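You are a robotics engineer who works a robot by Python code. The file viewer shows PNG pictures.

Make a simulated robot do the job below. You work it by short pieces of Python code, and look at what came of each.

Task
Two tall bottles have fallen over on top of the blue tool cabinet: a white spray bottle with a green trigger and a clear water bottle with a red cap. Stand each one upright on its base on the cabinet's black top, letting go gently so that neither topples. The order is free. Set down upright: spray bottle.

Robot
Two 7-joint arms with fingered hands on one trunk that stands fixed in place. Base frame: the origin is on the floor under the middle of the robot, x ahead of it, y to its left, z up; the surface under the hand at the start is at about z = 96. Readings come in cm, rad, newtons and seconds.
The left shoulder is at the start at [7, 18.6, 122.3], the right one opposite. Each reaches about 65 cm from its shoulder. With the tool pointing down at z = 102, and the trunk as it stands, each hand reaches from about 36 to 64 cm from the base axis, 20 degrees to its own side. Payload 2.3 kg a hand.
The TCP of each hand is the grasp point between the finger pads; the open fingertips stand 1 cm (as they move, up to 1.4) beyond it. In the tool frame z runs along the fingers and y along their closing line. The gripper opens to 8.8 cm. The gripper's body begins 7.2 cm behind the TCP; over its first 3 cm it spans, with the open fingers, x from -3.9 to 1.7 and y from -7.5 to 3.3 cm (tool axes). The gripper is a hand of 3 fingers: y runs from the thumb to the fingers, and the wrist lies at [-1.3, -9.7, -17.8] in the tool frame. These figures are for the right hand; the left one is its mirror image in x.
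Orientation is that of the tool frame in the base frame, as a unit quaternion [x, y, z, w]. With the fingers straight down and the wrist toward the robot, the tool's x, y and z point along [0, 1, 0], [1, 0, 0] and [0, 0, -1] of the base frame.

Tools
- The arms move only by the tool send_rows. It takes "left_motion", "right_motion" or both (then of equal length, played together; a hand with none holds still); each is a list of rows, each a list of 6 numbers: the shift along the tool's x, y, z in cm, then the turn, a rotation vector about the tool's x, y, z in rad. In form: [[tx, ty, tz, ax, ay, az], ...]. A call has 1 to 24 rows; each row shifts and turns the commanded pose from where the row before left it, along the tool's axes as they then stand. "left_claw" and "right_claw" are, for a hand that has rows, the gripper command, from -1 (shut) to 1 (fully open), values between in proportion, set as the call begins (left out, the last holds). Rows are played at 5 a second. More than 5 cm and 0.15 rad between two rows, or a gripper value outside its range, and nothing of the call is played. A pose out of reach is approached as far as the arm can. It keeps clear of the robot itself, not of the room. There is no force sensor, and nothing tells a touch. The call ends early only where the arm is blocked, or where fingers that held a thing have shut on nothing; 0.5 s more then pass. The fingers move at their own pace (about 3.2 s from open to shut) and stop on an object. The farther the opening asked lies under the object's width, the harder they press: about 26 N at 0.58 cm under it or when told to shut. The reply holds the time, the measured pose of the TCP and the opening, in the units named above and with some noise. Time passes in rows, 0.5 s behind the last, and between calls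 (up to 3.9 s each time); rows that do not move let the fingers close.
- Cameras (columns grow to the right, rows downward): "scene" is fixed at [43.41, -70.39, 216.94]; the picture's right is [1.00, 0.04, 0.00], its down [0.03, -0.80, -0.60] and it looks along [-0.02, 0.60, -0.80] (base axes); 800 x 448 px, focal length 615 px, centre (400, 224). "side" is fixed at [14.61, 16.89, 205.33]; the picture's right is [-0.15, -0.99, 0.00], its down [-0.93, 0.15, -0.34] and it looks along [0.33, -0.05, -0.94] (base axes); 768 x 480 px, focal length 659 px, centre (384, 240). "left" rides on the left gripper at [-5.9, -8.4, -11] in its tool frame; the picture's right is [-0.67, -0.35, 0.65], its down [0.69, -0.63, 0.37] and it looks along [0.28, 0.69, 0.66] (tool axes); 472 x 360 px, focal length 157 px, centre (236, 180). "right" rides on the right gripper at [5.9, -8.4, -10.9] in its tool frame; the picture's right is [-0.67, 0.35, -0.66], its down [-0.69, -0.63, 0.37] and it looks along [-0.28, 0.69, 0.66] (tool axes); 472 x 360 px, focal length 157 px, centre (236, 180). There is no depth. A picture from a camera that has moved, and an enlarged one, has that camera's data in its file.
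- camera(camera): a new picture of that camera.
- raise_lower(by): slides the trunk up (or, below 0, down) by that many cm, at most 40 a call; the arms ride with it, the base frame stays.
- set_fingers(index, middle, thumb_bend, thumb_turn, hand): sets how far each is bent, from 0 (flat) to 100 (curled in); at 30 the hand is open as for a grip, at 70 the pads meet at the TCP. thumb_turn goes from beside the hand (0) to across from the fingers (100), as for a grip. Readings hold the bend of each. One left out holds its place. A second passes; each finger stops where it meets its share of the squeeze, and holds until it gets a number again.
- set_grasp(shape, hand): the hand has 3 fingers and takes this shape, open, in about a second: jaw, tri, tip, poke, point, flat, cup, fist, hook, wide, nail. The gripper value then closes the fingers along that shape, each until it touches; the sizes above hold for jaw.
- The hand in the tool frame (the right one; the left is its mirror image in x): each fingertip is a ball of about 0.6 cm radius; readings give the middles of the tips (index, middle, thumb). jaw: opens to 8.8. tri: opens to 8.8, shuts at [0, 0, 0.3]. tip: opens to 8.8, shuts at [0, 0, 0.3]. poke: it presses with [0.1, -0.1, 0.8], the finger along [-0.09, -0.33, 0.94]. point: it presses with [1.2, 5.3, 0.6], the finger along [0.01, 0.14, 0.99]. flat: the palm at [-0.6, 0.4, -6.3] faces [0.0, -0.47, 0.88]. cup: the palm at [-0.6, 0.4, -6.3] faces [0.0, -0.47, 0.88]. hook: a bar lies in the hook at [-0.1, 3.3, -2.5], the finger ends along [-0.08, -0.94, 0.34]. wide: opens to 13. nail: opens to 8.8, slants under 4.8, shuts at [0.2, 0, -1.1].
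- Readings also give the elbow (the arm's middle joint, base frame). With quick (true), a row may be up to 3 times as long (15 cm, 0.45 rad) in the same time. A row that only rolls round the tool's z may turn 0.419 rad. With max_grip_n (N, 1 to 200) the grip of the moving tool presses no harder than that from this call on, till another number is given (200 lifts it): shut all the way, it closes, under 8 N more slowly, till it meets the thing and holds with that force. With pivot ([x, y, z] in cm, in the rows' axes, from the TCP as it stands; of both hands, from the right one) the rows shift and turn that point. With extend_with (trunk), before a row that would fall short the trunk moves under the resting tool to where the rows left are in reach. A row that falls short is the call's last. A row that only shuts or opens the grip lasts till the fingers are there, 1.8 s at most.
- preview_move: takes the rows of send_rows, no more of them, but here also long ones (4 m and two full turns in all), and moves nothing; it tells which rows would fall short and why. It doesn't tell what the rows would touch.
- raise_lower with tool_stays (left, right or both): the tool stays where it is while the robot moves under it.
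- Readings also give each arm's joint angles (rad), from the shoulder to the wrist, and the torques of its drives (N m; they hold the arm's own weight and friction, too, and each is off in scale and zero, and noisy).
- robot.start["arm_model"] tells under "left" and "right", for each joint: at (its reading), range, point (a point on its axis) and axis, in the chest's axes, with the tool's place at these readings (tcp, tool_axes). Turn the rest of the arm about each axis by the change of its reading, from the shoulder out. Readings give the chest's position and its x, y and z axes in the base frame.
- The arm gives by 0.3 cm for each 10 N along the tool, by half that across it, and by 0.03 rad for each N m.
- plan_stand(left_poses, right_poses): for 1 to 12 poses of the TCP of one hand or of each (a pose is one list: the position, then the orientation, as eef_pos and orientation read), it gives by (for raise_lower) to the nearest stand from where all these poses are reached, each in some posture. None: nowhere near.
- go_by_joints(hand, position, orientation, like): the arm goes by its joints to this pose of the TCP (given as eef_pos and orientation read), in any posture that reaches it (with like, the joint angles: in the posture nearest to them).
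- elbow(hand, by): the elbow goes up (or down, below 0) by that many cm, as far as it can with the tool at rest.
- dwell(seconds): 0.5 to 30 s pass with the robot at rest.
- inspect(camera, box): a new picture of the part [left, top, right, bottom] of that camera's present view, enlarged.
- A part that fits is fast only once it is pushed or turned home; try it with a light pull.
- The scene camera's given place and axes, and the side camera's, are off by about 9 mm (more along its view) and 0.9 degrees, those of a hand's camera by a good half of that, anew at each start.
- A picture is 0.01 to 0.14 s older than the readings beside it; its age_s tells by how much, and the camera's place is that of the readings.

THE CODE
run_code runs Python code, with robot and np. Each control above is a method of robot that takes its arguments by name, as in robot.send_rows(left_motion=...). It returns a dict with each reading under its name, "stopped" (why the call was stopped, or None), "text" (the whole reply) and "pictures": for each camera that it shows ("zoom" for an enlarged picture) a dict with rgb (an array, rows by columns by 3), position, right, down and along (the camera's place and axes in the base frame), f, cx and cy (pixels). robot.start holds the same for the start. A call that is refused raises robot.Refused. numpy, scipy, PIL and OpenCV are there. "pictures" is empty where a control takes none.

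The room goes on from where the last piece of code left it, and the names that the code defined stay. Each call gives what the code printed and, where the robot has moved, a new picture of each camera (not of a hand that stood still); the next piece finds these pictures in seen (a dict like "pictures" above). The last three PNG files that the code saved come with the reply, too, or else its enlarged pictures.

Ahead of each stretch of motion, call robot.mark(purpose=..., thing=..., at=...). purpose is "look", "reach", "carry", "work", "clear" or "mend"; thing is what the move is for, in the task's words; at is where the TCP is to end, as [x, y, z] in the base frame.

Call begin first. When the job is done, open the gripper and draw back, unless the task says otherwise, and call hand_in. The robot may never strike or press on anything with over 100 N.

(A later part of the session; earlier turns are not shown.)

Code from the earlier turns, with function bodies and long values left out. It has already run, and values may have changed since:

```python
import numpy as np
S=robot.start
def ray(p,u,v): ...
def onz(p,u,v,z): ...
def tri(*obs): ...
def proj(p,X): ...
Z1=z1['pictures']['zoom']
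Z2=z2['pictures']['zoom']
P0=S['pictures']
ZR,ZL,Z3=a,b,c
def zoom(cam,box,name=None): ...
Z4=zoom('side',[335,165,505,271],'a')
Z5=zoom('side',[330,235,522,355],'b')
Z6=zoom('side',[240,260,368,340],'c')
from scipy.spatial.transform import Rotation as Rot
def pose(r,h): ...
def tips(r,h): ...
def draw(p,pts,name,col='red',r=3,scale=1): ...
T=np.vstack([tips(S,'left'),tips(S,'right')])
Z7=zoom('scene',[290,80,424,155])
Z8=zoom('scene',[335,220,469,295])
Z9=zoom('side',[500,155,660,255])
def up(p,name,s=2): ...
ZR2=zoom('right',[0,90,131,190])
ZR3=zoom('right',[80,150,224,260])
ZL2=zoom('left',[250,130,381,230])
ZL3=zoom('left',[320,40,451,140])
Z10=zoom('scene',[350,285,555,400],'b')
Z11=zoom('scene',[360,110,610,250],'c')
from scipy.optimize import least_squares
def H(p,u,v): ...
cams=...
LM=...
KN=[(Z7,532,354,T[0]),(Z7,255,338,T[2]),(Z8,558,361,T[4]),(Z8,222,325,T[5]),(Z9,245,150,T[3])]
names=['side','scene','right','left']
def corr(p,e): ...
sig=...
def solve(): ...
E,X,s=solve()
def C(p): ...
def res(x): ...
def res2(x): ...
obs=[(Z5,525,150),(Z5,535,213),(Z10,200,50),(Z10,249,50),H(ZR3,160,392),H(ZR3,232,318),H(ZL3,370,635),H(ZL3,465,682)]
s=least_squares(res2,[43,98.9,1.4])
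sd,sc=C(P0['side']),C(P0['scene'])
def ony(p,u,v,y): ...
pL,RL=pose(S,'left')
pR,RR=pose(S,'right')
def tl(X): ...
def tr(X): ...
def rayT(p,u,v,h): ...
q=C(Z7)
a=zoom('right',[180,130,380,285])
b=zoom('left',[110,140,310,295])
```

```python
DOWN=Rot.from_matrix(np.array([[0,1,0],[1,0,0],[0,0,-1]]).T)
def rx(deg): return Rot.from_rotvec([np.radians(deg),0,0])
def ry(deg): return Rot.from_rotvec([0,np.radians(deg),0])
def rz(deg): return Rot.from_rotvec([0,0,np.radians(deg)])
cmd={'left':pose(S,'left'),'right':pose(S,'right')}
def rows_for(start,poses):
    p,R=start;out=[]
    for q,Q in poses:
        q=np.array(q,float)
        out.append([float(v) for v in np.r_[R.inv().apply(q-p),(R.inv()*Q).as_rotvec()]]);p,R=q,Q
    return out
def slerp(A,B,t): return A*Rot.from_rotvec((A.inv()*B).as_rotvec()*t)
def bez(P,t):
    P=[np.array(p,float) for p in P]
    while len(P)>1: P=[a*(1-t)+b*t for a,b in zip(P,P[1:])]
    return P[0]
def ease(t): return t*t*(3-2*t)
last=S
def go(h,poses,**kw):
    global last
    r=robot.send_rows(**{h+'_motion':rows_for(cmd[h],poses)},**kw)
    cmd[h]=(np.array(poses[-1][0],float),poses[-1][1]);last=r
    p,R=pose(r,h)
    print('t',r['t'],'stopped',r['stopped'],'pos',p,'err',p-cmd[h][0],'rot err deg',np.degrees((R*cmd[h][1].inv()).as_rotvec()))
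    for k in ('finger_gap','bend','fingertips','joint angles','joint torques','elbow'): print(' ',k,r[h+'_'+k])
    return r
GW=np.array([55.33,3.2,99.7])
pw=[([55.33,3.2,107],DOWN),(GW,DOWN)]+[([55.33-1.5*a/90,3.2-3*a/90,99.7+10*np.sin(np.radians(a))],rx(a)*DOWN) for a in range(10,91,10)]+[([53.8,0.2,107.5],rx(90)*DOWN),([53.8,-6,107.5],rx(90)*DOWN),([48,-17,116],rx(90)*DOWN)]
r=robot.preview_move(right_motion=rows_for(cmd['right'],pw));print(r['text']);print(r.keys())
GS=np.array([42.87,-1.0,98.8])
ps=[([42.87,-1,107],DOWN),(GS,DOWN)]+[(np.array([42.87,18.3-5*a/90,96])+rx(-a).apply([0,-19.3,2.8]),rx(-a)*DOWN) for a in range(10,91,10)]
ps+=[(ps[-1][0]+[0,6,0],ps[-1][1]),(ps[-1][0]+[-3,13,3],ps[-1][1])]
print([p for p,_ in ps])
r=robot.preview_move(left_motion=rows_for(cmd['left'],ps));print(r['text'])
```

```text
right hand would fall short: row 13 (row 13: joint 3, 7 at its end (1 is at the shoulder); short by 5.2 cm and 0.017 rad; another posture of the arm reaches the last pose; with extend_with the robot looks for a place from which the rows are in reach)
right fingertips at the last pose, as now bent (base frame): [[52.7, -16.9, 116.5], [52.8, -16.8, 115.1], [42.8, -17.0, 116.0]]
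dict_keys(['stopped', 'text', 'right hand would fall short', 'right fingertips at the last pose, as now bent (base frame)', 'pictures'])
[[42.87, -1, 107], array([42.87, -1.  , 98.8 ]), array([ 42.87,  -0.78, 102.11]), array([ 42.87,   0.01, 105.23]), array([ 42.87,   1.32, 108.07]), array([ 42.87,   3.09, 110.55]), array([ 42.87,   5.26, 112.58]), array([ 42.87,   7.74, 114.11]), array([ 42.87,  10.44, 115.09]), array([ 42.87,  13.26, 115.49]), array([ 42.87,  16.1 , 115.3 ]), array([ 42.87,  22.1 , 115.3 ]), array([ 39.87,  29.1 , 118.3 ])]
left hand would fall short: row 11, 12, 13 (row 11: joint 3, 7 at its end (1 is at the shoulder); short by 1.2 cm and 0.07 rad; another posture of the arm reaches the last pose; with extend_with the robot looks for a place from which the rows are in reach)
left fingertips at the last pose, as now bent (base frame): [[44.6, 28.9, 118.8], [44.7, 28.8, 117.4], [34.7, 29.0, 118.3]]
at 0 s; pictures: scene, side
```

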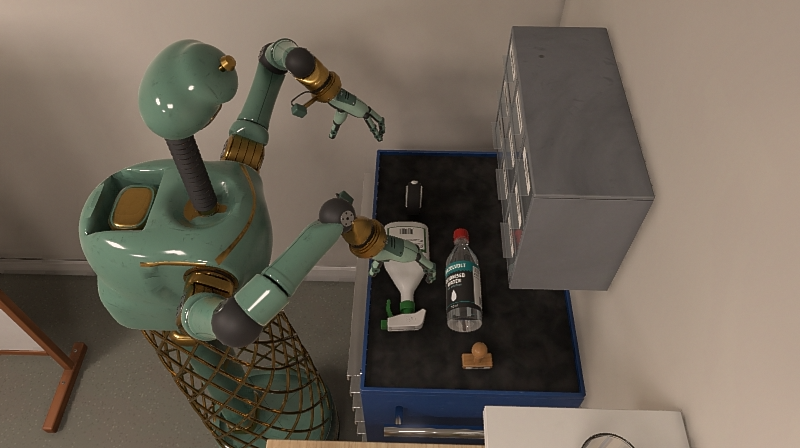

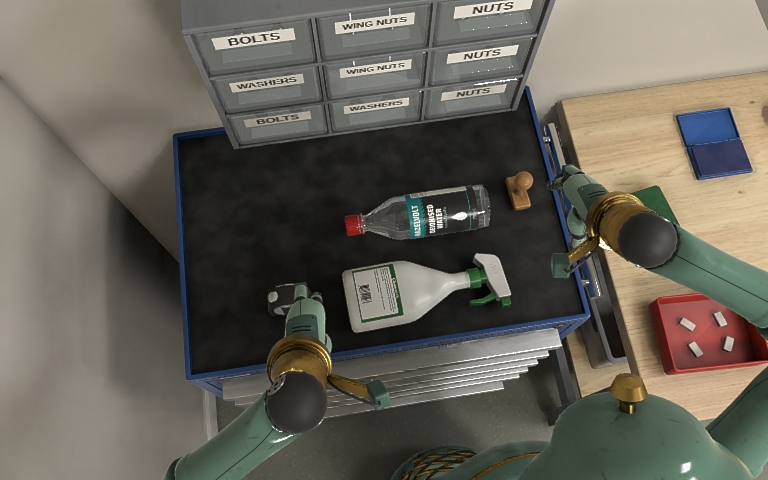

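```python
AM=S['arm_model']
CH=np.array(S['chest position']);CA=np.array(S['chest axes']).T
def fk(h,q,dz=0):
    m=AM[h];R=np.eye(3);t=np.zeros(3);pts=[];axs=[]
    for i in range(7):
        a=np.array(m['axis'][i]);a=a/np.linalg.norm(a);p=np.array(m['point'][i])
        pts.append(R@p+t);axs.append(R@a)
        Ri=Rot.from_rotvec(a*(q[i]-m['at'][i])).as_matrix()
        t=R@(p-Ri@p)+t;R=R@Ri
    c=CH+[0,0,dz]
    return c+CA@(R@np.array(m['tcp'])+t),CA@R@np.array(m['tool_axes']).T,c+np.array(pts)@CA.T,np.array(axs)@CA.T
def ik(h,q,p,R,dz=0,it=40,k=0.05):
    q=np.array(q,float);rg=np.array(AM[h]['range'])
    for i in range(it):
        x,M,pts,axs=fk(h,q,dz)
        e=np.r_[(np.array(p)-x)/20,Rot.from_matrix(R.as_matrix()@M.T).as_rotvec()]
        J=np.vstack([np.cross(axs,x-pts).T/20,axs.T])
        Jp=J.T@np.linalg.inv(J@J.T+1e-4*np.eye(6))
        g=np.exp(-(q-rg[:,0])/.25)-np.exp(-(rg[:,1]-q)/.25)
        dq=Jp@e+((np.eye(7)-Jp@J)@g*k if i<it-4 else 0)
        q=np.clip(q+dq*min(1,.2/(abs(dq).max()+1e-9)),rg[:,0],rg[:,1])
    return q,np.linalg.norm(e),np.minimum(q-rg[:,0],rg[:,1]-q),pts
def sim(h,poses,q=None,dz=0,show=True):
    q=last[h+'_joint angles'] if q is None else q
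    for p,R in poses:
        q,e,mg,pts=ik(h,q,p,R,dz)
        if show: print(np.array(p),'q',q,'e %.3f'%e,'mg %.2f j%d'%(mg.min(),mg.argmin()+1),'elb',pts[3],'w6',pts[5])
    return q
qr=sim('right',pw[:-2]);print()
ql=sim('left',ps[:-2])
print()
for yaw in (10,20,30,40,50): sim('left',[(ps[-3][0],rz(yaw)*ps[-3][1])]*1,ql)
for yaw in (-10,-20,-30,-40,-50): sim('right',[(pw[-3][0],rz(yaw)*pw[-3][1])]*1,qr)
```

```text
[ 55.33   3.2  107.  ] q [ 1.76 -0.27  1.1   0.53  1.63  1.02 -2.26] e 0.000 mg 0.14 j2 elb [ 28.49 -10.6  125.47] w6 [ 45.63   1.93 124.79]
[55.33  3.2  99.7 ] q [ 1.56 -0.29  1.08  0.46  1.49  0.9  -2.2 ] e 0.000 mg 0.11 j2 elb [ 28.46 -10.03 121.12] w6 [ 45.63   1.93 117.49]
[ 55.16   2.87 101.44] q [ 1.66 -0.06  1.13  0.83  1.44  0.8  -2.  ] e 0.000 mg 0.34 j2 elb [ 29.86 -15.12 123.36] w6 [ 45.47  -1.47 118.73]
[ 55.     2.53 103.12] q [ 1.68  0.1   1.19  1.02  1.42  0.69 -1.92] e 0.000 mg 0.51 j2 elb [ 30.09 -18.84 124.  ] w6 [ 45.3   -4.74 119.4 ]
[ 54.83   2.2  104.7 ] q [ 1.67  0.24  1.25  1.13  1.43  0.58 -1.89] e 0.000 mg 0.64 j2 elb [ 29.86 -21.9  123.81] w6 [ 45.13  -7.79 119.47]
[ 54.66   1.87 106.13] q [ 1.63  0.35  1.31  1.21  1.48  0.46 -1.91] e 0.000 mg 0.75 j2 elb [ 29.39 -24.4  123.01] w6 [ 44.97 -10.54 118.94]
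[ 54.5    1.53 107.36] q [ 1.56  0.44  1.39  1.25  1.58  0.35 -2.  ] e 0.000 mg 0.84 j2 elb [ 28.78 -26.33 121.63] w6 [ 44.8  -12.91 117.82]
[ 54.33   1.2  108.36] q [ 1.42  0.51  1.54  1.27  1.76  0.29 -2.21] e 0.000 mg 0.79 j7 elb [ 28.02 -27.71 119.24] w6 [ 44.63 -14.84 116.15]
[ 54.16   0.87 109.1 ] q [ 1.21  0.53  1.82  1.26  1.93  0.31 -2.49] e 0.000 mg 0.51 j7 elb [ 26.89 -28.13 115.48] w6 [ 44.47 -16.29 113.99]
[ 54.     0.53 109.55] q [ 0.97  0.46  2.16  1.21  2.03  0.4  -2.74] e 0.000 mg 0.26 j7 elb [ 25.5  -27.09 111.45] w6 [ 44.3  -17.21 111.39]
[ 53.83   0.2  109.7 ] q [ 0.81  0.35  2.43  1.14  2.13  0.5  -2.97] e 0.000 mg 0.03 j7 elb [ 24.23 -25.01 108.4 ] w6 [ 44.14 -17.59 108.43]
[ 53.8   0.2 107.5] q [ 0.74  0.26  2.57  1.05  2.04  0.6  -3.  ] e 0.050 mg 0.00 j3 elb [ 23.65 -23.25 107.06] w6 [ 44.04 -17.38 106.09]

[ 42.87  -1.   107.  ] q [ 2.01  0.15  1.19  1.74  1.28  1.21 -1.46] e 0.000 mg 0.55 j2 elb [ 28.3   19.9  131.28] w6 [ 33.19   0.27 124.78]
[42.87 -1.   98.8 ] q [ 1.8   0.1   1.06  1.71  1.03  1.14 -1.29] e 0.000 mg 0.50 j2 elb [ 29.77  18.78 126.44] w6 [ 33.19   0.27 116.59]
[ 42.87  -0.78 102.11] q [ 1.85  0.27  1.13  1.85  1.    1.05 -1.26] e 0.000 mg 0.67 j4 elb [ 29.15  22.75 127.58] w6 [ 33.19   3.57 119.4 ]
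[ 42.87   0.01 105.23] q [ 1.88  0.46  1.18  1.96  0.99  0.95 -1.24] e 0.000 mg 0.56 j4 elb [ 27.87  26.81 127.98] w6 [ 33.19   7.29 121.51]
[ 42.87   1.32 108.07] q [ 1.88  0.65  1.22  2.04  0.99  0.81 -1.26] e 0.000 mg 0.48 j4 elb [ 25.97  30.7  127.67] w6 [ 33.19  11.31 122.84]
[ 42.87   3.09 110.55] q [ 1.88  0.83  1.25  2.08  1.04  0.65 -1.31] e 0.000 mg 0.43 j4 elb [ 23.53  34.1  126.84] w6 [ 33.19  15.5  123.36]
[ 42.87   5.26 112.58] q [ 1.87  1.    1.24  2.09  1.16  0.46 -1.43] e 0.000 mg 0.42 j4 elb [ 20.83  36.75 125.86] w6 [ 33.19  19.7  123.04]
[ 42.87   7.74 114.11] q [ 1.9   1.14  1.16  2.06  1.51  0.25 -1.77] e 0.000 mg 0.45 j4 elb [ 18.26  38.54 125.16] w6 [ 33.19  23.78 121.9 ]
[ 42.87  10.44 115.09] q [ 1.49  1.28  1.55  2.    2.18  0.26 -2.49] e 0.000 mg 0.51 j4 elb [ 15.92  39.85 121.66] w6 [ 33.18  27.59 119.98]
[ 42.87  13.26 115.49] q [ 0.74  1.27  2.33  1.91  2.5   0.41 -2.85] e 0.000 mg 0.15 j7 elb [ 13.93  39.98 117.29] w6 [ 33.18  30.99 117.33]
[ 42.87  16.1  115.3 ] q [ 0.39  1.2   2.57  1.79  2.77  0.55 -3.  ] e 0.250 mg 0.00 j3 elb [ 12.48  39.49 114.4 ] w6 [ 32.62  33.17 111.93]

[ 42.87  16.1  115.3 ] q [ 2.31  1.59  0.48  2.14  2.86  0.16 -3.  ] e 0.430 mg 0.00 j5 elb [  8.78  41.51 121.19] w6 [ 26.8   32.21 114.86]
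[ 42.87  16.1  115.3 ] q [ 0.24  1.41  2.57  2.17  1.88 -0.19 -2.18] e 0.121 mg 0.00 j3 elb [  9.97  41.03 118.18] w6 [ 26.96  29.37 113.  ]
[ 42.87  16.1  115.3 ] q [ 0.54  1.44  2.22  2.32  2.42 -0.51 -2.73] e 0.000 mg 0.19 j4 elb [ 10.77  41.06 118.98] w6 [ 25.59  26.65 114.03]
[ 42.87  16.1  115.3 ] q [ 0.7   1.37  2.02  2.44  2.59 -0.85 -2.95] e 0.000 mg 0.05 j7 elb [ 12.1   40.63 118.  ] w6 [ 24.02  23.49 114.03]
[ 42.87  16.1  115.3 ] q [ 1.02  1.25  1.64  2.51  2.63 -1.24 -3.  ] e 0.013 mg 0.00 j4 elb [ 15.27  39.57 117.58] w6 [ 23.06  20.13 114.01]
[ 53.8   0.2 107.5] q [ 0.68  0.37  2.39  1.3   1.92  0.22 -2.8 ] e 0.000 mg 0.17 j3 elb [ 22.28 -25.37 106.46] w6 [ 41.16 -15.64 106.23]
[ 53.8   0.2 107.5] q [ 1.03  0.55  1.67  1.47  2.18 -0.44 -2.57] e 0.000 mg 0.43 j7 elb [ 25.08 -28.54 111.98] w6 [ 38.61 -13.2  106.23]
[ 53.8   0.2 107.5] q [ 1.11  0.5   1.5   1.56  2.43 -0.77 -2.74] e 0.000 mg 0.27 j7 elb [ 26.07 -27.6  112.93] w6 [ 36.51 -10.36 106.23]
[ 53.8   0.2 107.5] q [ 1.12  0.41  1.46  1.59  2.56 -1.05 -2.83] e 0.000 mg 0.17 j7 elb [ 26.75 -25.7  112.71] w6 [ 34.94  -7.2  106.23]
[ 53.8   0.2 107.5] q [ 1.11  0.3   1.46  1.56  2.63 -1.29 -2.89] e 0.000 mg 0.11 j7 elb [ 27.25 -23.08 112.17] w6 [ 33.94  -3.81 106.23]
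at 0 s; pictures: none, as the robot has not moved
```

```python
def simq(h,poses,dz=0):
    q=S[h+'_joint angles'];out=[]
    for p,R in poses:
        q,e,mg,pts=ik(h,q,p,R,dz,it=25);out.append((q,e,mg,pts))
    return out
def wpath(tilt,phi,yaw,dest):
    R0=ry(-tilt)*rx(-phi)*DOWN
    P=[(GW-R0.apply([0,0,7]),R0),(GW,R0)]
    for a in range(10,91,10):
        s=a/90;th=np.radians(a)
        P.append((np.array([GW[0]+(dest[0]-GW[0])*s,GW[1]+(dest[1]-GW[1])*s,96+11.5*np.sin(th)+3.8*np.cos(th)]),rz(yaw*s)*rx(a)*R0))
    p,R=P[-1]
    P+=[(p-R.apply([0,0,d]),R) for d in (3,6,9)]
    return P
for tilt in (10,20):
  for phi in (0,10,20):
    for yaw in (0,-10):
      for dest in ((53.5,0),(53.5,5)):
        o=simq('right',wpath(tilt,phi,yaw,dest))
        print(tilt,phi,yaw,dest,'maxe %.2f'%max(x[1] for x in o),'grasp',o[1][0],'%.2f'%o[1][2].min(),'place',o[10][0],'%.2f'%o[10][2].min(),'ret q6 %.2f mg %.2f'%(o[-1][0][5],o[-1][2].min()))
def spath(tilt,phi,yaw,slide):
    R0=ry(-tilt)*rx(phi)*DOWN
    P=[(GS-R0.apply([0,0,7]),R0),(GS,R0)]
    for a in range(10,91,10):
        s=a/90
        P.append((np.array([42.87,18.3-slide*s,96])+(rz(yaw*s)*rx(-a)).apply([0,-19.3,2.8]),rz(yaw*s)*rx(-a)*R0))
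    p,R=P[-1]
    P+=[(p-R.apply([0,0,d]),R) for d in (3,6,9)]
    return P
print()
for tilt in (0,10):
  for phi in (0,10,15,20,25):
      for slide in (4,9):
        o=simq('left',spath(tilt,phi,0,slide))
        print(tilt,phi,slide,'maxe %.2f'%max(x[1] for x in o),'grasp',o[1][0],'%.2f'%o[1][2].min(),'place',o[10][0],'%.2f'%o[10][2].min(),'ret q6 %.2f mg %.2f'%(o[-1][0][5],o[-1][2].min()))
```

```text
10 0 0 (53.5, 0) maxe 0.00 grasp [ 1.68 -0.18  0.92  0.9   1.18  0.82 -1.66] 0.22 place [ 0.83  0.5   2.08  1.33  0.14 -0.09 -0.78] 0.48 ret q6 -0.28 mg 0.54
10 0 0 (53.5, 5) maxe 0.00 grasp [ 1.68 -0.18  0.92  0.9   1.18  0.82 -1.66] 0.22 place [ 0.81  0.32  2.12  1.27 -0.07 -0.01 -0.69] 0.44 ret q6 -0.13 mg 0.44
10 0 -10 (53.5, 0) maxe 0.00 grasp [ 1.68 -0.18  0.92  0.9   1.18  0.82 -1.66] 0.22 place [ 0.71  0.46  2.17  1.49 -0.59  0.21 -0.17] 0.40 ret q6 0.07 mg 0.22
10 0 -10 (53.5, 5) maxe 0.00 grasp [ 1.68 -0.18  0.92  0.9   1.18  0.82 -1.66] 0.22 place [ 0.79  0.32  2.05  1.41 -0.69  0.32 -0.07] 0.51 ret q6 0.28 mg 0.48
10 10 0 (53.5, 0) maxe 0.00 grasp [ 1.6  -0.34  0.93  0.64  1.23  0.96 -1.87] 0.06 place [ 1.02  0.58  1.86  1.43  0.25  0.07 -0.8 ] 0.70 ret q6 -0.11 mg 0.84
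10 10 0 (53.5, 5) maxe 0.00 grasp [ 1.6  -0.34  0.93  0.64  1.23  0.96 -1.87] 0.06 place [ 1.01  0.42  1.88  1.37  0.08  0.17 -0.69] 0.69 ret q6 0.06 mg 0.75
10 10 -10 (53.5, 0) maxe 0.00 grasp [ 1.6  -0.34  0.93  0.64  1.23  0.96 -1.87] 0.06 place [ 0.99  0.58  1.84  1.58 -0.26  0.39 -0.29] 0.72 ret q6 0.28 mg 0.69
10 10 -10 (53.5, 5) maxe 0.00 grasp [ 1.6  -0.34  0.93  0.64  1.23  0.96 -1.87] 0.06 place [ 1.04  0.41  1.77  1.5  -0.3   0.49 -0.24] 0.80 ret q6 0.45 mg 0.68
10 20 0 (53.5, 0) maxe 1.62 grasp [ 1.34 -0.4   0.93  0.03  1.24  1.03 -2.3 ] 0.00 place [ 1.86 -0.4   1.64  0.03  1.85  1.73 -3.  ] 0.00 ret q6 1.73 mg 0.00
10 20 0 (53.5, 5) maxe 1.56 grasp [ 1.34 -0.4   0.93  0.03  1.24  1.03 -2.3 ] 0.00 place [ 1.93 -0.4   1.67  0.03  1.88  1.73 -3.  ] 0.00 ret q6 1.73 mg 0.00
10 20 -10 (53.5, 0) maxe 1.70 grasp [ 1.34 -0.4   0.93  0.03  1.24  1.03 -2.3 ] 0.00 place [ 1.84 -0.4   1.61  0.03  1.83  1.71 -3.  ] 0.00 ret q6 1.70 mg 0.00
10 20 -10 (53.5, 5) maxe 1.64 grasp [ 1.34 -0.4   0.93  0.03  1.24  1.03 -2.3 ] 0.00 place [ 1.91 -0.4   1.64  0.03  1.85  1.7  -3.  ] 0.00 ret q6 1.70 mg 0.00
20 0 0 (53.5, 0) maxe 0.00 grasp [ 1.68 -0.15  0.87  1.1   0.81  0.89 -1.28] 0.25 place [ 0.8   0.51  2.02  1.49 -0.8   0.27  0.15] 0.54 ret q6 0.12 mg 0.31
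20 0 0 (53.5, 5) maxe 0.00 grasp [ 1.68 -0.15  0.87  1.1   0.81  0.89 -1.28] 0.25 place [ 0.88  0.36  1.9   1.41 -0.78  0.39  0.16] 0.67 ret q6 0.35 mg 0.64
20 0 -10 (53.5, 0) maxe 0.00 grasp [ 1.68 -0.15  0.87  1.1   0.81  0.89 -1.28] 0.25 place [ 1.02  0.52  1.64  1.58 -0.72  0.72  0.3 ] 0.92 ret q6 0.72 mg 0.62
20 0 -10 (53.5, 5) maxe 0.00 grasp [ 1.68 -0.15  0.87  1.1   0.81  0.89 -1.28] 0.25 place [ 1.05  0.33  1.59  1.47 -0.67  0.8   0.27] 0.73 ret q6 0.85 mg 0.64
20 10 0 (53.5, 0) maxe 0.00 grasp [ 1.63 -0.29  0.87  0.9   0.92  1.01 -1.49] 0.11 place [ 1.05  0.59  1.75  1.58 -0.34  0.41 -0.15] 0.81 ret q6 0.29 mg 0.69
20 10 0 (53.5, 5) maxe 0.00 grasp [ 1.63 -0.29  0.87  0.9   0.92  1.01 -1.49] 0.11 place [ 1.09  0.42  1.7   1.5  -0.34  0.51 -0.14] 0.82 ret q6 0.46 mg 0.68
20 10 -10 (53.5, 0) maxe 0.00 grasp [ 1.63 -0.29  0.87  0.9   0.92  1.01 -1.49] 0.11 place [ 1.17  0.55  1.54  1.68 -0.37  0.77  0.04] 0.84 ret q6 0.73 mg 0.49
20 10 -10 (53.5, 5) maxe 0.00 grasp [ 1.63 -0.29  0.87  0.9   0.92  1.01 -1.49] 0.11 place [ 1.2   0.36  1.51  1.57 -0.34  0.85  0.03] 0.76 ret q6 0.89 mg 0.52
20 20 0 (53.5, 0) maxe 0.15 grasp [ 1.44 -0.4   1.04  0.53  0.8   1.14 -1.8 ] 0.00 place [ 1.18  0.6   1.69  1.64  0.09  0.51 -0.54] 0.88 ret q6 0.41 mg 0.61
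20 20 0 (53.5, 5) maxe 0.15 grasp [ 1.44 -0.4   1.04  0.53  0.8   1.14 -1.8 ] 0.00 place [ 1.19  0.42  1.67  1.55  0.05  0.61 -0.51] 0.82 ret q6 0.58 mg 0.62
20 20 -10 (53.5, 0) maxe 0.15 grasp [ 1.44 -0.4   1.04  0.53  0.8   1.14 -1.8 ] 0.00 place [ 1.23  0.55  1.58  1.72 -0.04  0.82 -0.32] 0.79 ret q6 0.79 mg 0.42
20 20 -10 (53.5, 5) maxe 0.15 grasp [ 1.44 -0.4   1.04  0.53  0.8   1.14 -1.8 ] 0.00 place [ 1.25  0.35  1.56  1.61 -0.04  0.9  -0.3 ] 0.76 ret q6 0.96 mg 0.46

0 0 4 maxe 0.53 grasp [ 1.8   0.09  1.05  1.71  1.03  1.13 -1.29] 0.49 place [ 0.37  1.22  2.57  1.76  2.81  0.59 -3.  ] 0.00 ret q6 0.97 mg 0.00
0 0 9 maxe 0.00 grasp [ 1.8   0.09  1.05  1.71  1.03  1.13 -1.29] 0.49 place [ 2.07  1.11  0.54  1.89  1.16 -0.66 -1.2 ] 0.63 ret q6 -0.93 mg 0.77
0 10 4 maxe 0.14 grasp [ 1.81 -0.05  1.04  1.58  1.14  1.25 -1.41] 0.35 place [ 0.59  1.31  2.49  1.79  2.65  0.57 -3.  ] 0.00 ret q6 0.96 mg 0.00
0 10 9 maxe 0.05 grasp [ 1.81 -0.05  1.04  1.58  1.14  1.25 -1.41] 0.35 place [ 0.84  1.27  2.19  1.93  2.51  0.35 -2.86] 0.15 ret q6 0.73 mg 0.00
0 15 4 maxe 0.05 grasp [ 1.8  -0.12  1.03  1.51  1.18  1.31 -1.47] 0.28 place [ 0.94  1.38  2.13  1.81  2.67  0.53 -3.  ] 0.00 ret q6 0.96 mg 0.00
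0 15 9 maxe 0.00 grasp [ 1.8  -0.12  1.03  1.51  1.18  1.31 -1.47] 0.28 place [ 1.15  1.31  1.9   1.95  2.45  0.33 -2.77] 0.23 ret q6 0.72 mg 0.03
0 20 4 maxe 0.01 grasp [ 1.78 -0.19  1.03  1.42  1.21  1.37 -1.54] 0.21 place [ 1.33  1.41  1.75  1.83  2.6   0.52 -2.95] 0.05 ret q6 0.94 mg 0.00
0 20 9 maxe 0.00 grasp [ 1.78 -0.19  1.03  1.42  1.21  1.37 -1.54] 0.21 place [ 1.41  1.32  1.66  1.97  2.3   0.33 -2.62] 0.38 ret q6 0.72 mg 0.13
0 25 4 maxe 0.00 grasp [ 1.75 -0.25  1.03  1.33  1.22  1.44 -1.61] 0.15 place [ 1.52  1.41  1.6   1.85  2.44  0.53 -2.81] 0.19 ret q6 0.94 mg 0.07
0 25 9 maxe 0.00 grasp [ 1.75 -0.25  1.03  1.33  1.22  1.44 -1.61] 0.15 place [ 1.57  1.31  1.53  1.98  2.11  0.37 -2.43] 0.53 ret q6 0.75 mg 0.24
10 0 4 maxe 0.00 grasp [ 1.79  0.07  1.    1.83  0.79  1.25 -1.06] 0.47 place [ 1.15  1.45  1.65  1.96  0.73 -0.37 -0.94] 0.56 ret q6 -0.73 mg 0.83
10 0 9 maxe 0.00 grasp [ 1.79  0.07  1.    1.83  0.79  1.25 -1.06] 0.47 place [ 0.44  1.23  2.49  2.08 -0.17 -0.06 -0.18] 0.08 ret q6 -0.52 mg 0.42
10 10 4 maxe 0.22 grasp [ 1.81 -0.08  0.99  1.7   0.94  1.34 -1.17] 0.32 place [ 0.43  1.43  2.56  2.    2.69  0.24 -3.  ] 0.00 ret q6 0.63 mg 0.00
10 10 9 maxe 0.00 grasp [ 1.81 -0.08  0.99  1.7   0.94  1.34 -1.17] 0.32 place [ 1.19  1.37  1.74  2.13  0.36  0.02 -0.63] 0.39 ret q6 -0.39 mg 0.55
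10 15 4 maxe 0.09 grasp [ 1.8  -0.15  0.98  1.63  1.    1.39 -1.24] 0.25 place [ 1.37  1.5   1.61  2.02  2.69  0.21 -2.97] 0.04 ret q6 0.63 mg 0.00
10 15 9 maxe 0.00 grasp [ 1.8  -0.15  0.98  1.63  1.    1.39 -1.24] 0.25 place [ 1.65  1.37  1.31  2.14  0.74  0.06 -0.98] 0.37 ret q6 -0.59 mg 0.00
10 20 4 maxe 0.00 grasp [ 1.78 -0.22  0.98  1.54  1.04  1.45 -1.31] 0.18 place [ 1.76  1.49  1.28  2.04  2.3   0.24 -2.59] 0.41 ret q6 0.65 mg 0.14
10 20 9 maxe 0.00 grasp [ 1.78 -0.22  0.98  1.54  1.04  1.45 -1.31] 0.18 place [ 1.81  1.36  1.2   2.16  1.08  0.15 -1.31] 0.36 ret q6 0.46 mg 0.41
10 25 4 maxe 0.00 grasp [ 1.75 -0.28  0.98  1.45  1.07  1.51 -1.39] 0.12 place [ 1.84  1.48  1.25  2.05  1.99  0.32 -2.29] 0.46 ret q6 0.71 mg 0.32
10 25 9 maxe 0.00 grasp [ 1.75 -0.28  0.98  1.45  1.07  1.51 -1.39] 0.12 place [ 1.81  1.35  1.27  2.17  1.21  0.28 -1.45] 0.35 ret q6 0.55 mg 0.50
at 0 s; pictures: none, as the robot has not moved
```

```python
P=wpath(15,0,-12,(54,-0.5))
sim('right',P)
r=robot.preview_move(right_motion=rows_for(cmd['right'],P+[([46,-16,114],P[-1][1])]));print(r['text'])
for tilt,phi,yaw,slide in ((0,0,20,6),(10,0,10,6),(10,0,15,6),(5,0,20,6),(10,10,15,6),(5,10,20,6),(0,10,25,6)):
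    P=spath(tilt,phi,yaw,slide)
    o=simq('left',P)
    print(tilt,phi,yaw,slide,'q5',np.array([x[0][4] for x in o]),'\n   q6',np.array([x[0][5] for x in o]),'\n   mg',np.array([x[2].min() for x in o]),o[10][0])
    r=robot.preview_move(left_motion=rows_for(cmd['left'],P));print('  ',r['text'].split('\n')[0])
```

```text
[ 53.52   3.2  106.46] q [ 1.93 -0.09  0.96  1.25  1.12  0.94 -1.47] e 0.000 mg 0.31 j2 elb [ 28.8  -14.61 129.03] w6 [ 39.55   1.93 121.13]
[55.33  3.2  99.7 ] q [ 1.66 -0.14  0.96  1.02  0.94  0.87 -1.48] e 0.000 mg 0.26 j2 elb [ 29.56 -13.49 123.  ] w6 [ 41.36   1.93 114.37]
[ 55.18   2.79 101.74] q [ 1.69  0.01  1.05  1.2   0.84  0.85 -1.33] e 0.000 mg 0.41 j2 elb [ 30.02 -16.88 124.06] w6 [ 41.13  -0.68 115.97]
[ 55.03   2.38 103.5 ] q [ 1.7   0.15  1.12  1.34  0.73  0.81 -1.18] e 0.000 mg 0.55 j2 elb [ 30.03 -19.91 124.3 ] w6 [ 40.79  -3.18 116.85]
[ 54.89   1.97 105.04] q [ 1.67  0.27  1.19  1.44  0.61  0.77 -1.02] e 0.000 mg 0.67 j2 elb [ 29.74 -22.6  123.83] w6 [ 40.36  -5.47 117.11]
[ 54.74   1.56 106.3 ] q [ 1.62  0.37  1.26  1.53  0.47  0.73 -0.86] e 0.000 mg 0.78 j2 elb [ 29.25 -24.92 122.67] w6 [ 39.86  -7.51 116.72]
[ 54.59   1.14 107.25] q [ 1.52  0.46  1.35  1.59  0.3   0.69 -0.7 ] e 0.000 mg 0.86 j2 elb [ 28.57 -26.8  120.86] w6 [ 39.31  -9.21 115.7 ]
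[ 54.44   0.73 107.86] q [ 1.39  0.53  1.46  1.62  0.1   0.65 -0.52] e 0.000 mg 0.89 j4 elb [ 27.7  -28.13 118.48] w6 [ 38.75 -10.53 114.09]
[ 54.3    0.32 108.11] q [ 1.23  0.56  1.59  1.63 -0.13  0.61 -0.33] e 0.000 mg 0.88 j4 elb [ 26.59 -28.84 115.64] w6 [ 38.2  -11.44 111.92]
[ 54.15  -0.09 107.99] q [ 1.05  0.56  1.73  1.6  -0.41  0.56 -0.11] e 0.000 mg 0.83 j3 elb [ 25.22 -28.8  112.5 ] w6 [ 37.7  -11.92 109.27]
[ 54.   -0.5 107.5] q [ 0.87  0.51  1.88  1.54 -0.76  0.51  0.18] e 0.000 mg 0.68 j3 elb [ 23.62 -27.91 109.34] w6 [ 37.28 -11.94 106.22]
[ 52.64  -3.17 107.5 ] q [ 0.86  0.64  1.86  1.65 -0.79  0.52  0.25] e 0.000 mg 0.71 j3 elb [ 22.39 -30.55 110.01] w6 [ 35.92 -14.62 106.22]
[ 51.28  -5.85 107.5 ] q [ 0.84  0.77  1.84  1.74 -0.84  0.52  0.33] e 0.000 mg 0.72 j3 elb [ 20.92 -32.91 110.82] w6 [ 34.56 -17.29 106.22]
[ 49.91  -8.52 107.5 ] q [ 0.81  0.89  1.84  1.82 -0.93  0.51  0.44] e 0.000 mg 0.69 j4 elb [ 19.26 -35.   111.78] w6 [ 33.2  -19.96 106.22]
every row is in reach
right fingertips at the last pose, as now bent (base frame): [[50.3, -18.1, 114.5], [50.5, -18.1, 113.1], [41.5, -13.7, 114.0]]
0 0 20 6 q5 [ 1.24  1.03  1.02  1.    0.96  0.9   0.82  0.69  0.45 -0.11 -1.14 -1.56 -1.86 -2.06] 
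   q6 [1.2  1.13 1.06 0.98 0.89 0.78 0.67 0.53 0.38 0.25 0.31 0.36 0.45 0.57] 
   mg [0.54 0.49 0.65 0.62 0.54 0.46 0.39 0.33 0.28 0.26 0.28 0.3  0.35 0.41] [ 0.64  1.46  2.13  2.24 -1.14  0.31  0.86]
   every row is in reach
10 0 10 6 q5 [ 1.    0.79  0.75  0.71  0.65  0.59  0.51  0.39  0.18 -0.3  -1.18 -1.59 -1.92 -2.13] 
   q6 [1.31 1.25 1.19 1.11 1.02 0.91 0.77 0.62 0.45 0.3  0.32 0.35 0.42 0.52] 
   mg [0.53 0.47 0.57 0.47 0.38 0.31 0.25 0.22 0.22 0.25 0.3  0.33 0.37 0.44] [ 0.9   1.46  1.86  2.21 -1.18  0.32  0.92]
   every row is in reach
10 0 15 6 q5 [ 1.    0.79  0.76  0.72  0.66  0.59  0.49  0.35  0.13 -0.28 -0.9  -1.19 -1.54 -1.87] 
   q6 [1.31 1.25 1.19 1.12 1.04 0.95 0.84 0.71 0.57 0.46 0.47 0.42 0.41 0.46] 
   mg [0.53 0.47 0.58 0.48 0.4  0.32 0.26 0.21 0.18 0.18 0.21 0.22 0.25 0.3 ] [ 1.14  1.47  1.58  2.3  -0.9   0.47  0.64]
   every row is in reach
5 0 20 6 q5 [ 1.12  0.91  0.89  0.85  0.8   0.73  0.63  0.48  0.24 -0.22 -0.9  -1.19 -1.54 -1.85] 
   q6 [1.24 1.19 1.12 1.05 0.97 0.88 0.78 0.66 0.53 0.43 0.47 0.43 0.43 0.48] 
   mg [0.54 0.48 0.64 0.56 0.47 0.39 0.32 0.25 0.21 0.19 0.2  0.21 0.24 0.29] [ 1.06  1.47  1.67  2.32 -0.9   0.47  0.62]
   every row is in reach
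10 10 15 6 q5 [ 1.14  0.94  0.92  0.89  0.85  0.79  0.72  0.62  0.49  0.24 -0.3  -0.35 -0.44 -0.49] 
   q6 [ 1.4   1.34  1.29  1.22  1.15  1.06  0.96  0.84  0.69  0.52  0.39  0.24  0.08 -0.09] 
   mg [0.33 0.32 0.48 0.58 0.47 0.38 0.29 0.22 0.17 0.15 0.16 0.16 0.18 0.23] [ 1.46  1.51  1.4   2.35 -0.3   0.39  0.06]
   every row is in reach
5 10 20 6 q5 [ 1.23  1.04  1.03  1.01  0.97  0.92  0.84  0.74  0.58  0.31 -0.3  -0.37 -0.49 -0.56] 
   q6 [ 1.35  1.29  1.23  1.16  1.09  1.    0.91  0.8   0.66  0.5   0.39  0.25  0.09 -0.09] 
   mg [0.35 0.34 0.5  0.65 0.55 0.45 0.36 0.28 0.21 0.16 0.15 0.15 0.17 0.22] [ 1.41  1.51  1.45  2.37 -0.3   0.39  0.05]
   every row is in reach
0 10 25 6 q5 [ 1.33  1.14  1.14  1.13  1.1   1.05  0.97  0.86  0.68  0.36 -0.3  -0.38 -0.53 -0.62] 
   q6 [ 1.32  1.25  1.19  1.11  1.04  0.95  0.86  0.76  0.63  0.49  0.4   0.25  0.09 -0.1 ] 
   mg [0.35 0.35 0.51 0.67 0.64 0.54 0.43 0.33 0.24 0.17 0.13 0.14 0.16 0.21] [ 1.38  1.52  1.48  2.38 -0.3   0.4   0.04]
   every row is in reach
at 0 s; pictures: scene, side
```

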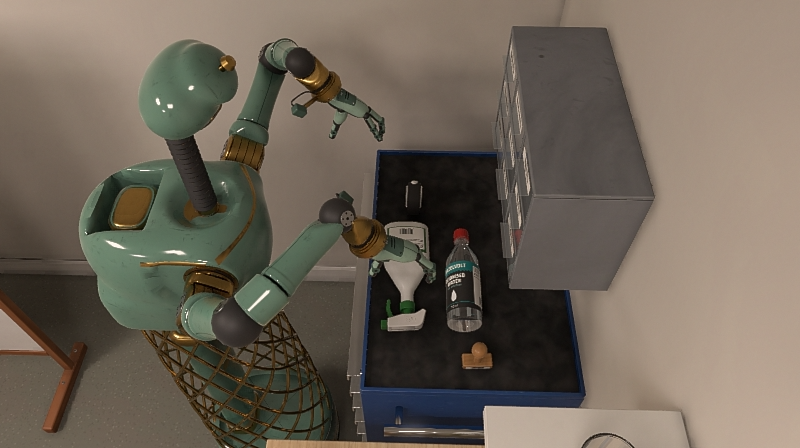

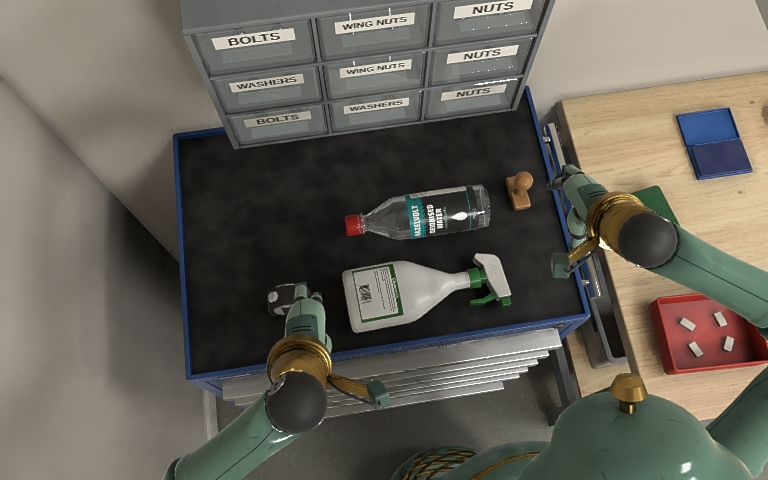

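```python
RW=ry(-15)*DOWN
pre=GW-RW.apply([0,0,5])
p0,R0=cmd['right']
N=14
P=[(bez([p0,GW-RW.apply([0,0,14]),pre],ease(i/N)),slerp(R0,RW,ease(i/N))) for i in range(1,N+1)]
print(np.linalg.norm(np.array(rows_for(cmd['right'],P))[:,:3],axis=1))
robot.mark(purpose='reach',thing='water bottle',at=GW.tolist())
r=go('right',P,right_claw=1)
```

```text
[0.63 1.74 2.57 3.1  3.36 3.38 3.21 2.89 2.5  2.07 1.64 1.2  0.75 0.26]
t 3.8 stopped None pos [ 53.95   3.06 104.67] err [-0.09 -0.14  0.14] rot err deg [0.06 0.13 0.17]
  finger_gap 8.79
  bend [30.0, 30.0, 30.0, 97.0]
  fingertips [[0.53, 4.9, 0.24], [-0.88, 5.02, 0.27], [-0.06, -4.97, 0.07]]
  joint angles [1.951, -0.133, 0.831, 1.26, 1.138, 0.846, -1.375]
  joint torques [7.14, 1.48, 1.54, -1.72, -0.31, 0.04, 0.01]
  elbow [28.69, -13.77, 129.35]
at 4 s; pictures: scene, right, side
```

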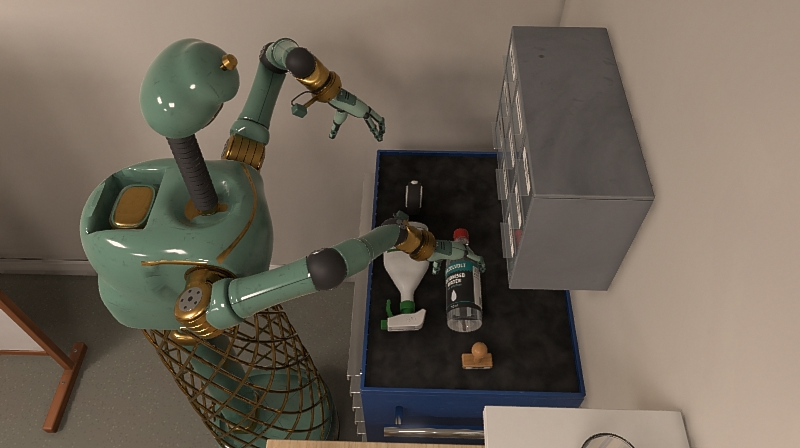

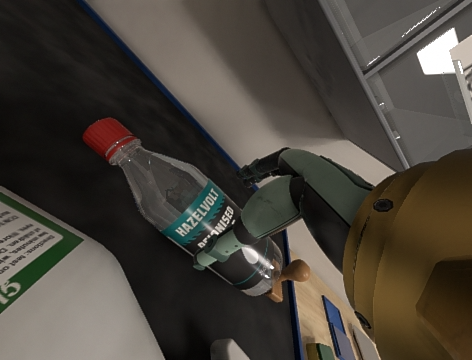

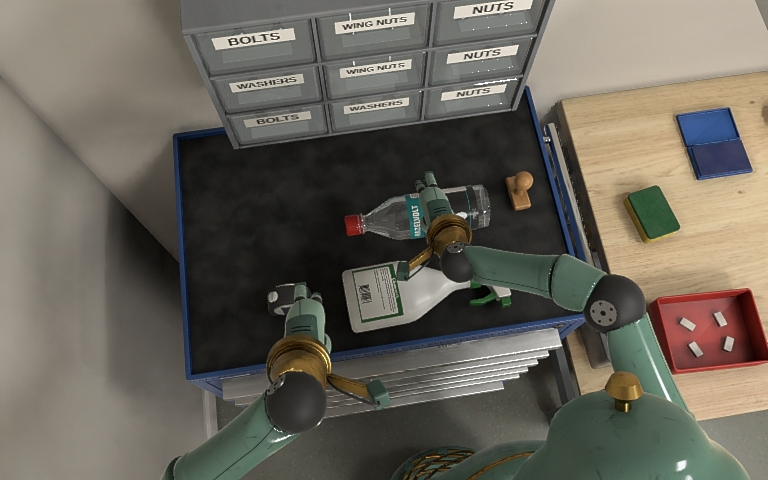

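```python
def Zm(cam,box):
    p=zoom(cam,box);p['cam']=cam;return p
def rings(base,ax,prof,n=48):
    ax=np.array(ax,float);ax/=np.linalg.norm(ax)
    u=np.cross(ax,[1,0,0]);u/=np.linalg.norm(u);v=np.cross(ax,u)
    return [np.array(base)+ax*h+r*(u*np.cos(t)+v*np.sin(t)) for h,r in prof for t in np.linspace(0,2*np.pi,n,endpoint=False)]
WP=[(0,3.4),(0.5,3.8),(14.1,3.8),(16.5,3.8),(22.9,1.7),(25,1.7)]
M=rings([55.3,-8.3,99.8],[0.002,1,0],WP)+list(tips(last,'right'))
a=Zm('right',[60,105,322,305]);draw(C(a),M,'a',r=1.5,scale=2,col='yellow')
b=Zm('scene',[380,220,594,340]);draw(C(b),M,'b',r=1.5,scale=2,col='yellow')
c=Zm('side',[335,155,505,261]);draw(C(c),M,'c',r=1.5,scale=2,col='yellow')
print(last['chest position'],last['left_eef_pos'])
```

```text
[0.43, 0.29, 122.39] [31.59, 22.03, 125.61]
at 4 s; pictures: a.png, b.png, c.png
```

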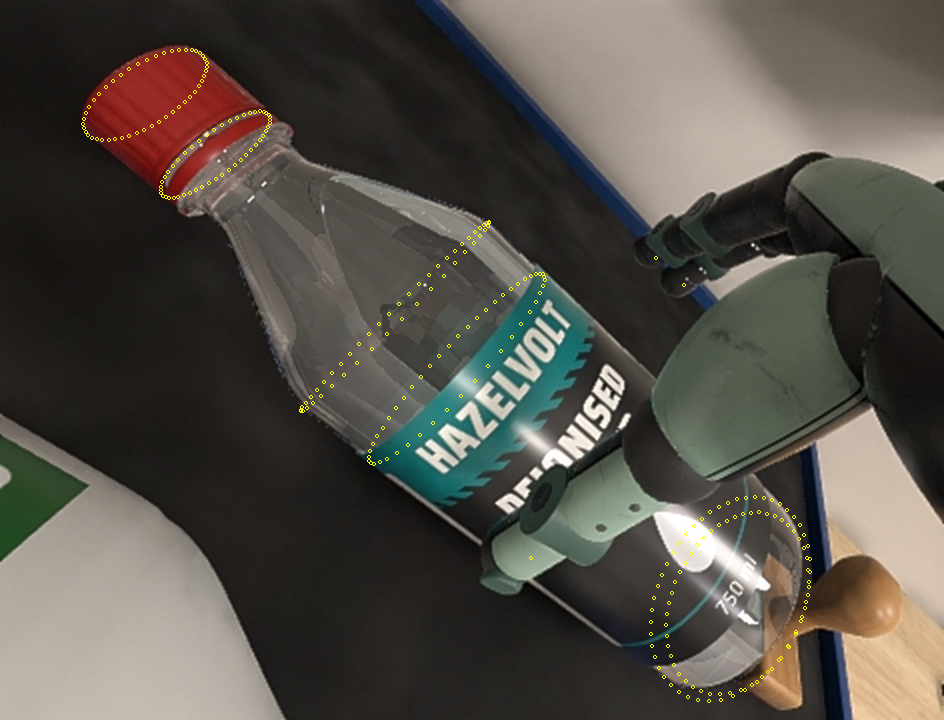

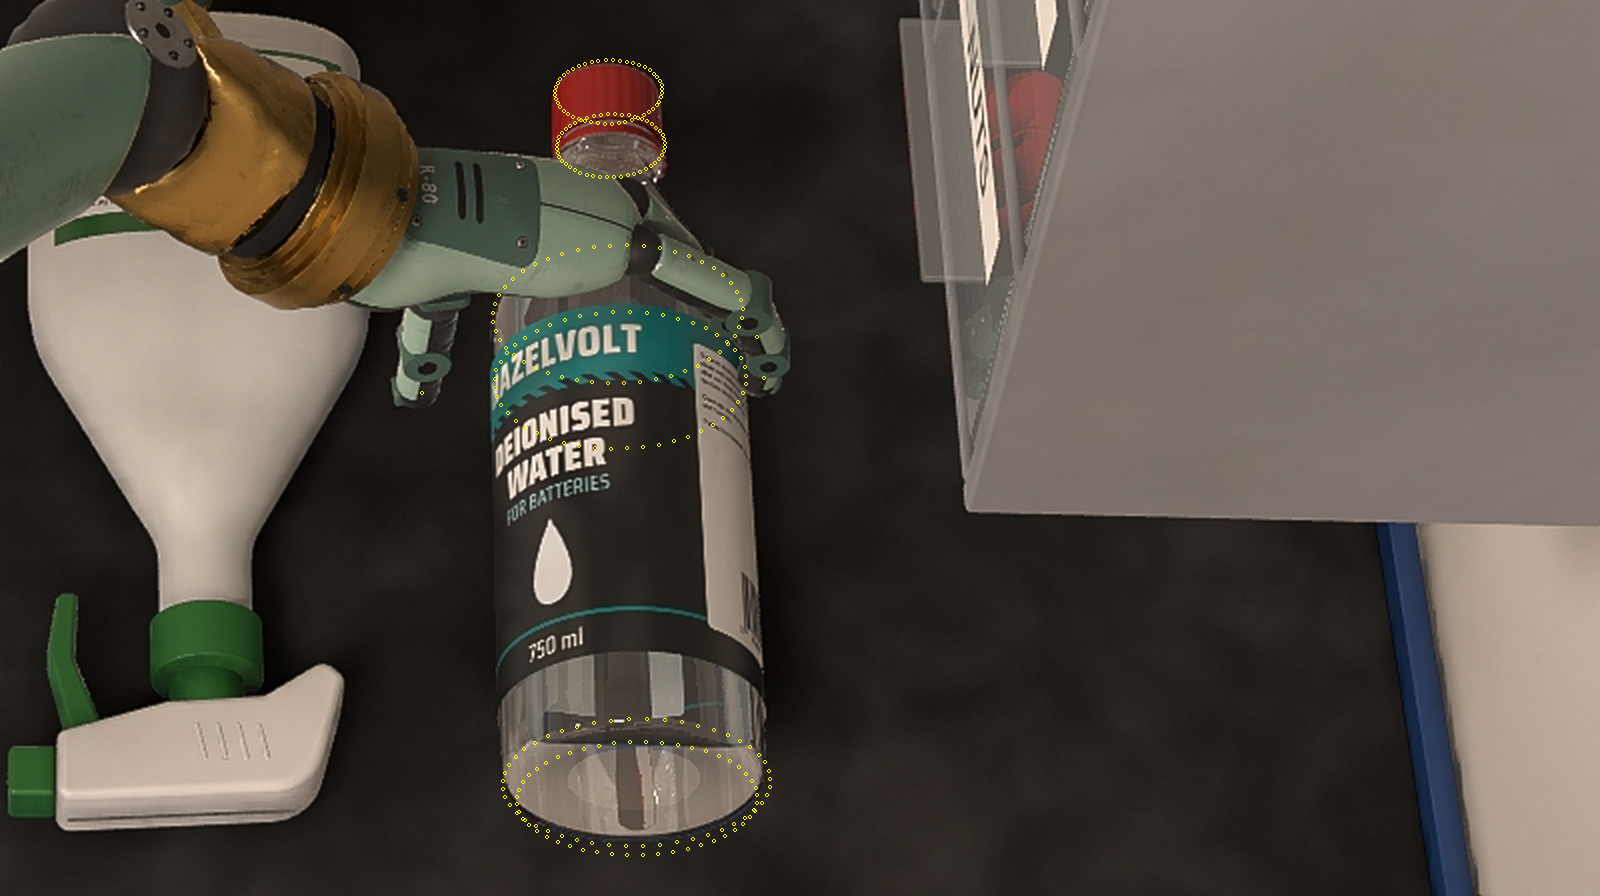

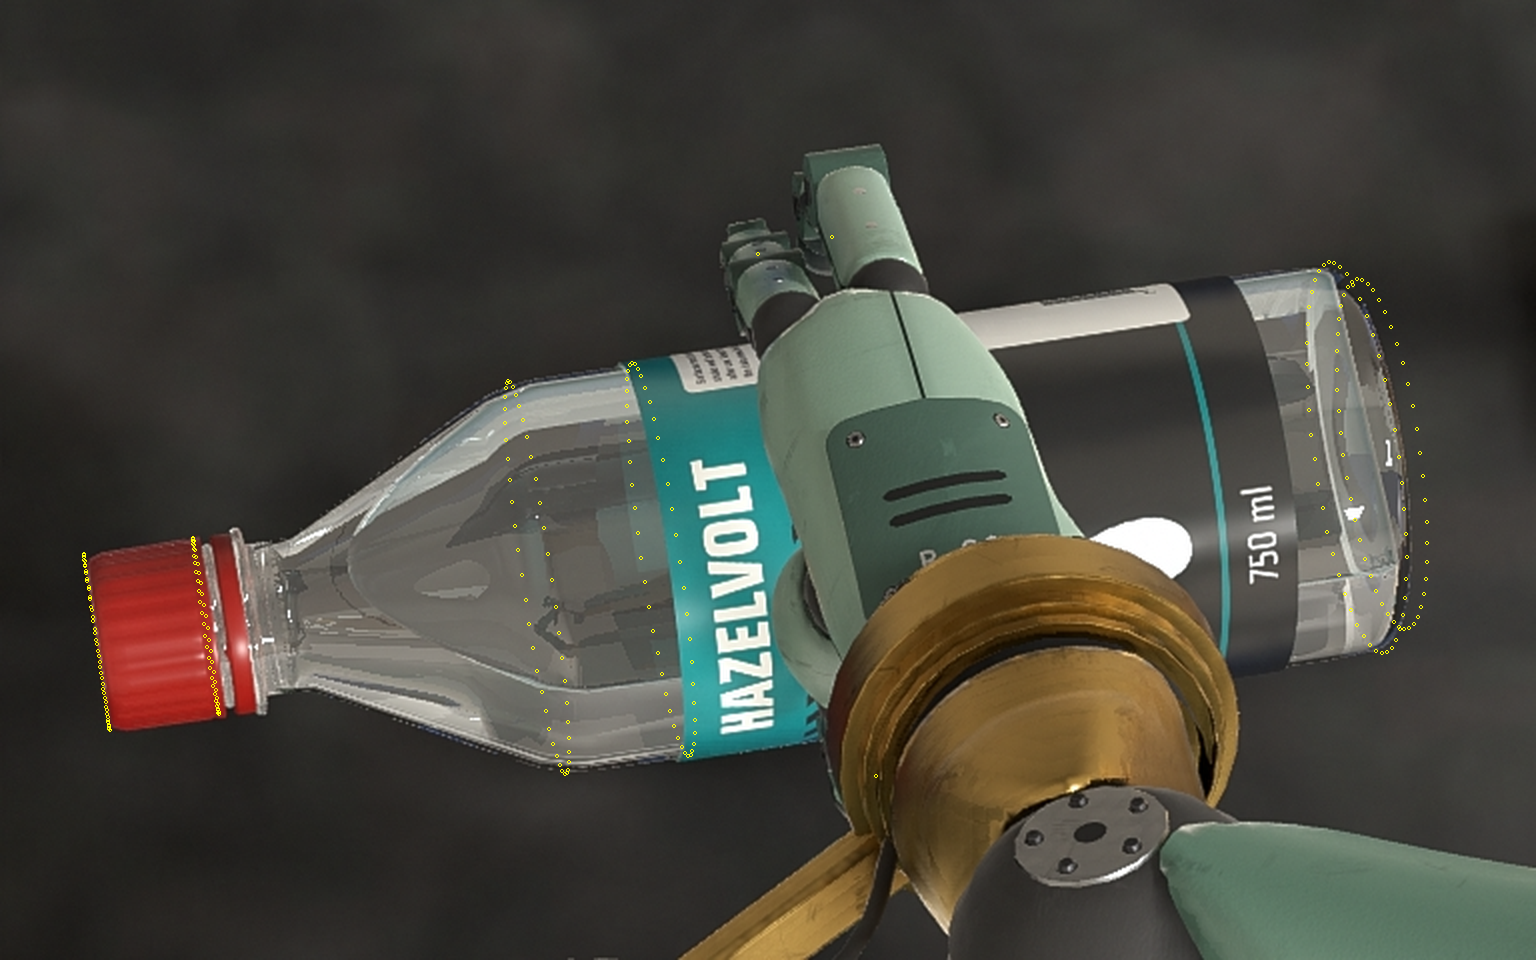

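```python
GW=np.array([55.35,3.3,99.75])
p0,R0=cmd['right']
r=go('right',[(p0+(GW-p0)*ease(i/6),RW) for i in range(1,7)])
tq_empty=r['right_joint torques']
r=go('right',[(GW,RW)]*2,right_claw=-1)
a=Zm('right',[60,75,341,290]);up(a,'a')
b=Zm('scene',[380,220,594,340]);up(b,'b')
```

```text
t 5.3 stopped None pos [55.34  3.17 99.69] err [-0.01 -0.13 -0.06] rot err deg [0.14 0.21 0.18]
  finger_gap 8.79
  bend [30.0, 30.0, 30.0, 97.0]
  fingertips [[0.53, 4.9, 0.24], [-0.88, 5.02, 0.27], [-0.06, -4.97, 0.07]]
  joint angles [1.773, -0.194, 0.763, 1.08, 1.063, 0.777, -1.353]
  joint torques [7.81, 0.4, 1.26, -1.23, -0.38, 0.11, 0.08]
  elbow [28.98, -12.62, 125.4]
t 7.1 stopped None pos [55.14  3.34 99.72] err [-0.21  0.04 -0.03] rot err deg [0.13 0.38 0.26]
  finger_gap 6.91
  bend [42.0, 42.0, 37.0, 99.0]
  fingertips [[0.48, 3.72, 0.37], [-1.0, 3.76, 0.36], [-0.03, -4.08, 0.35]]
  joint angles [1.773, -0.195, 0.763, 1.08, 1.063, 0.778, -1.353]
  joint torques [8.83, 1.57, 1.31, -2.21, -0.59, 0.1, 0.15]
  elbow [29.02, -12.62, 125.56]
at 7 s; pictures: scene, right, side, a.png, b.png
```

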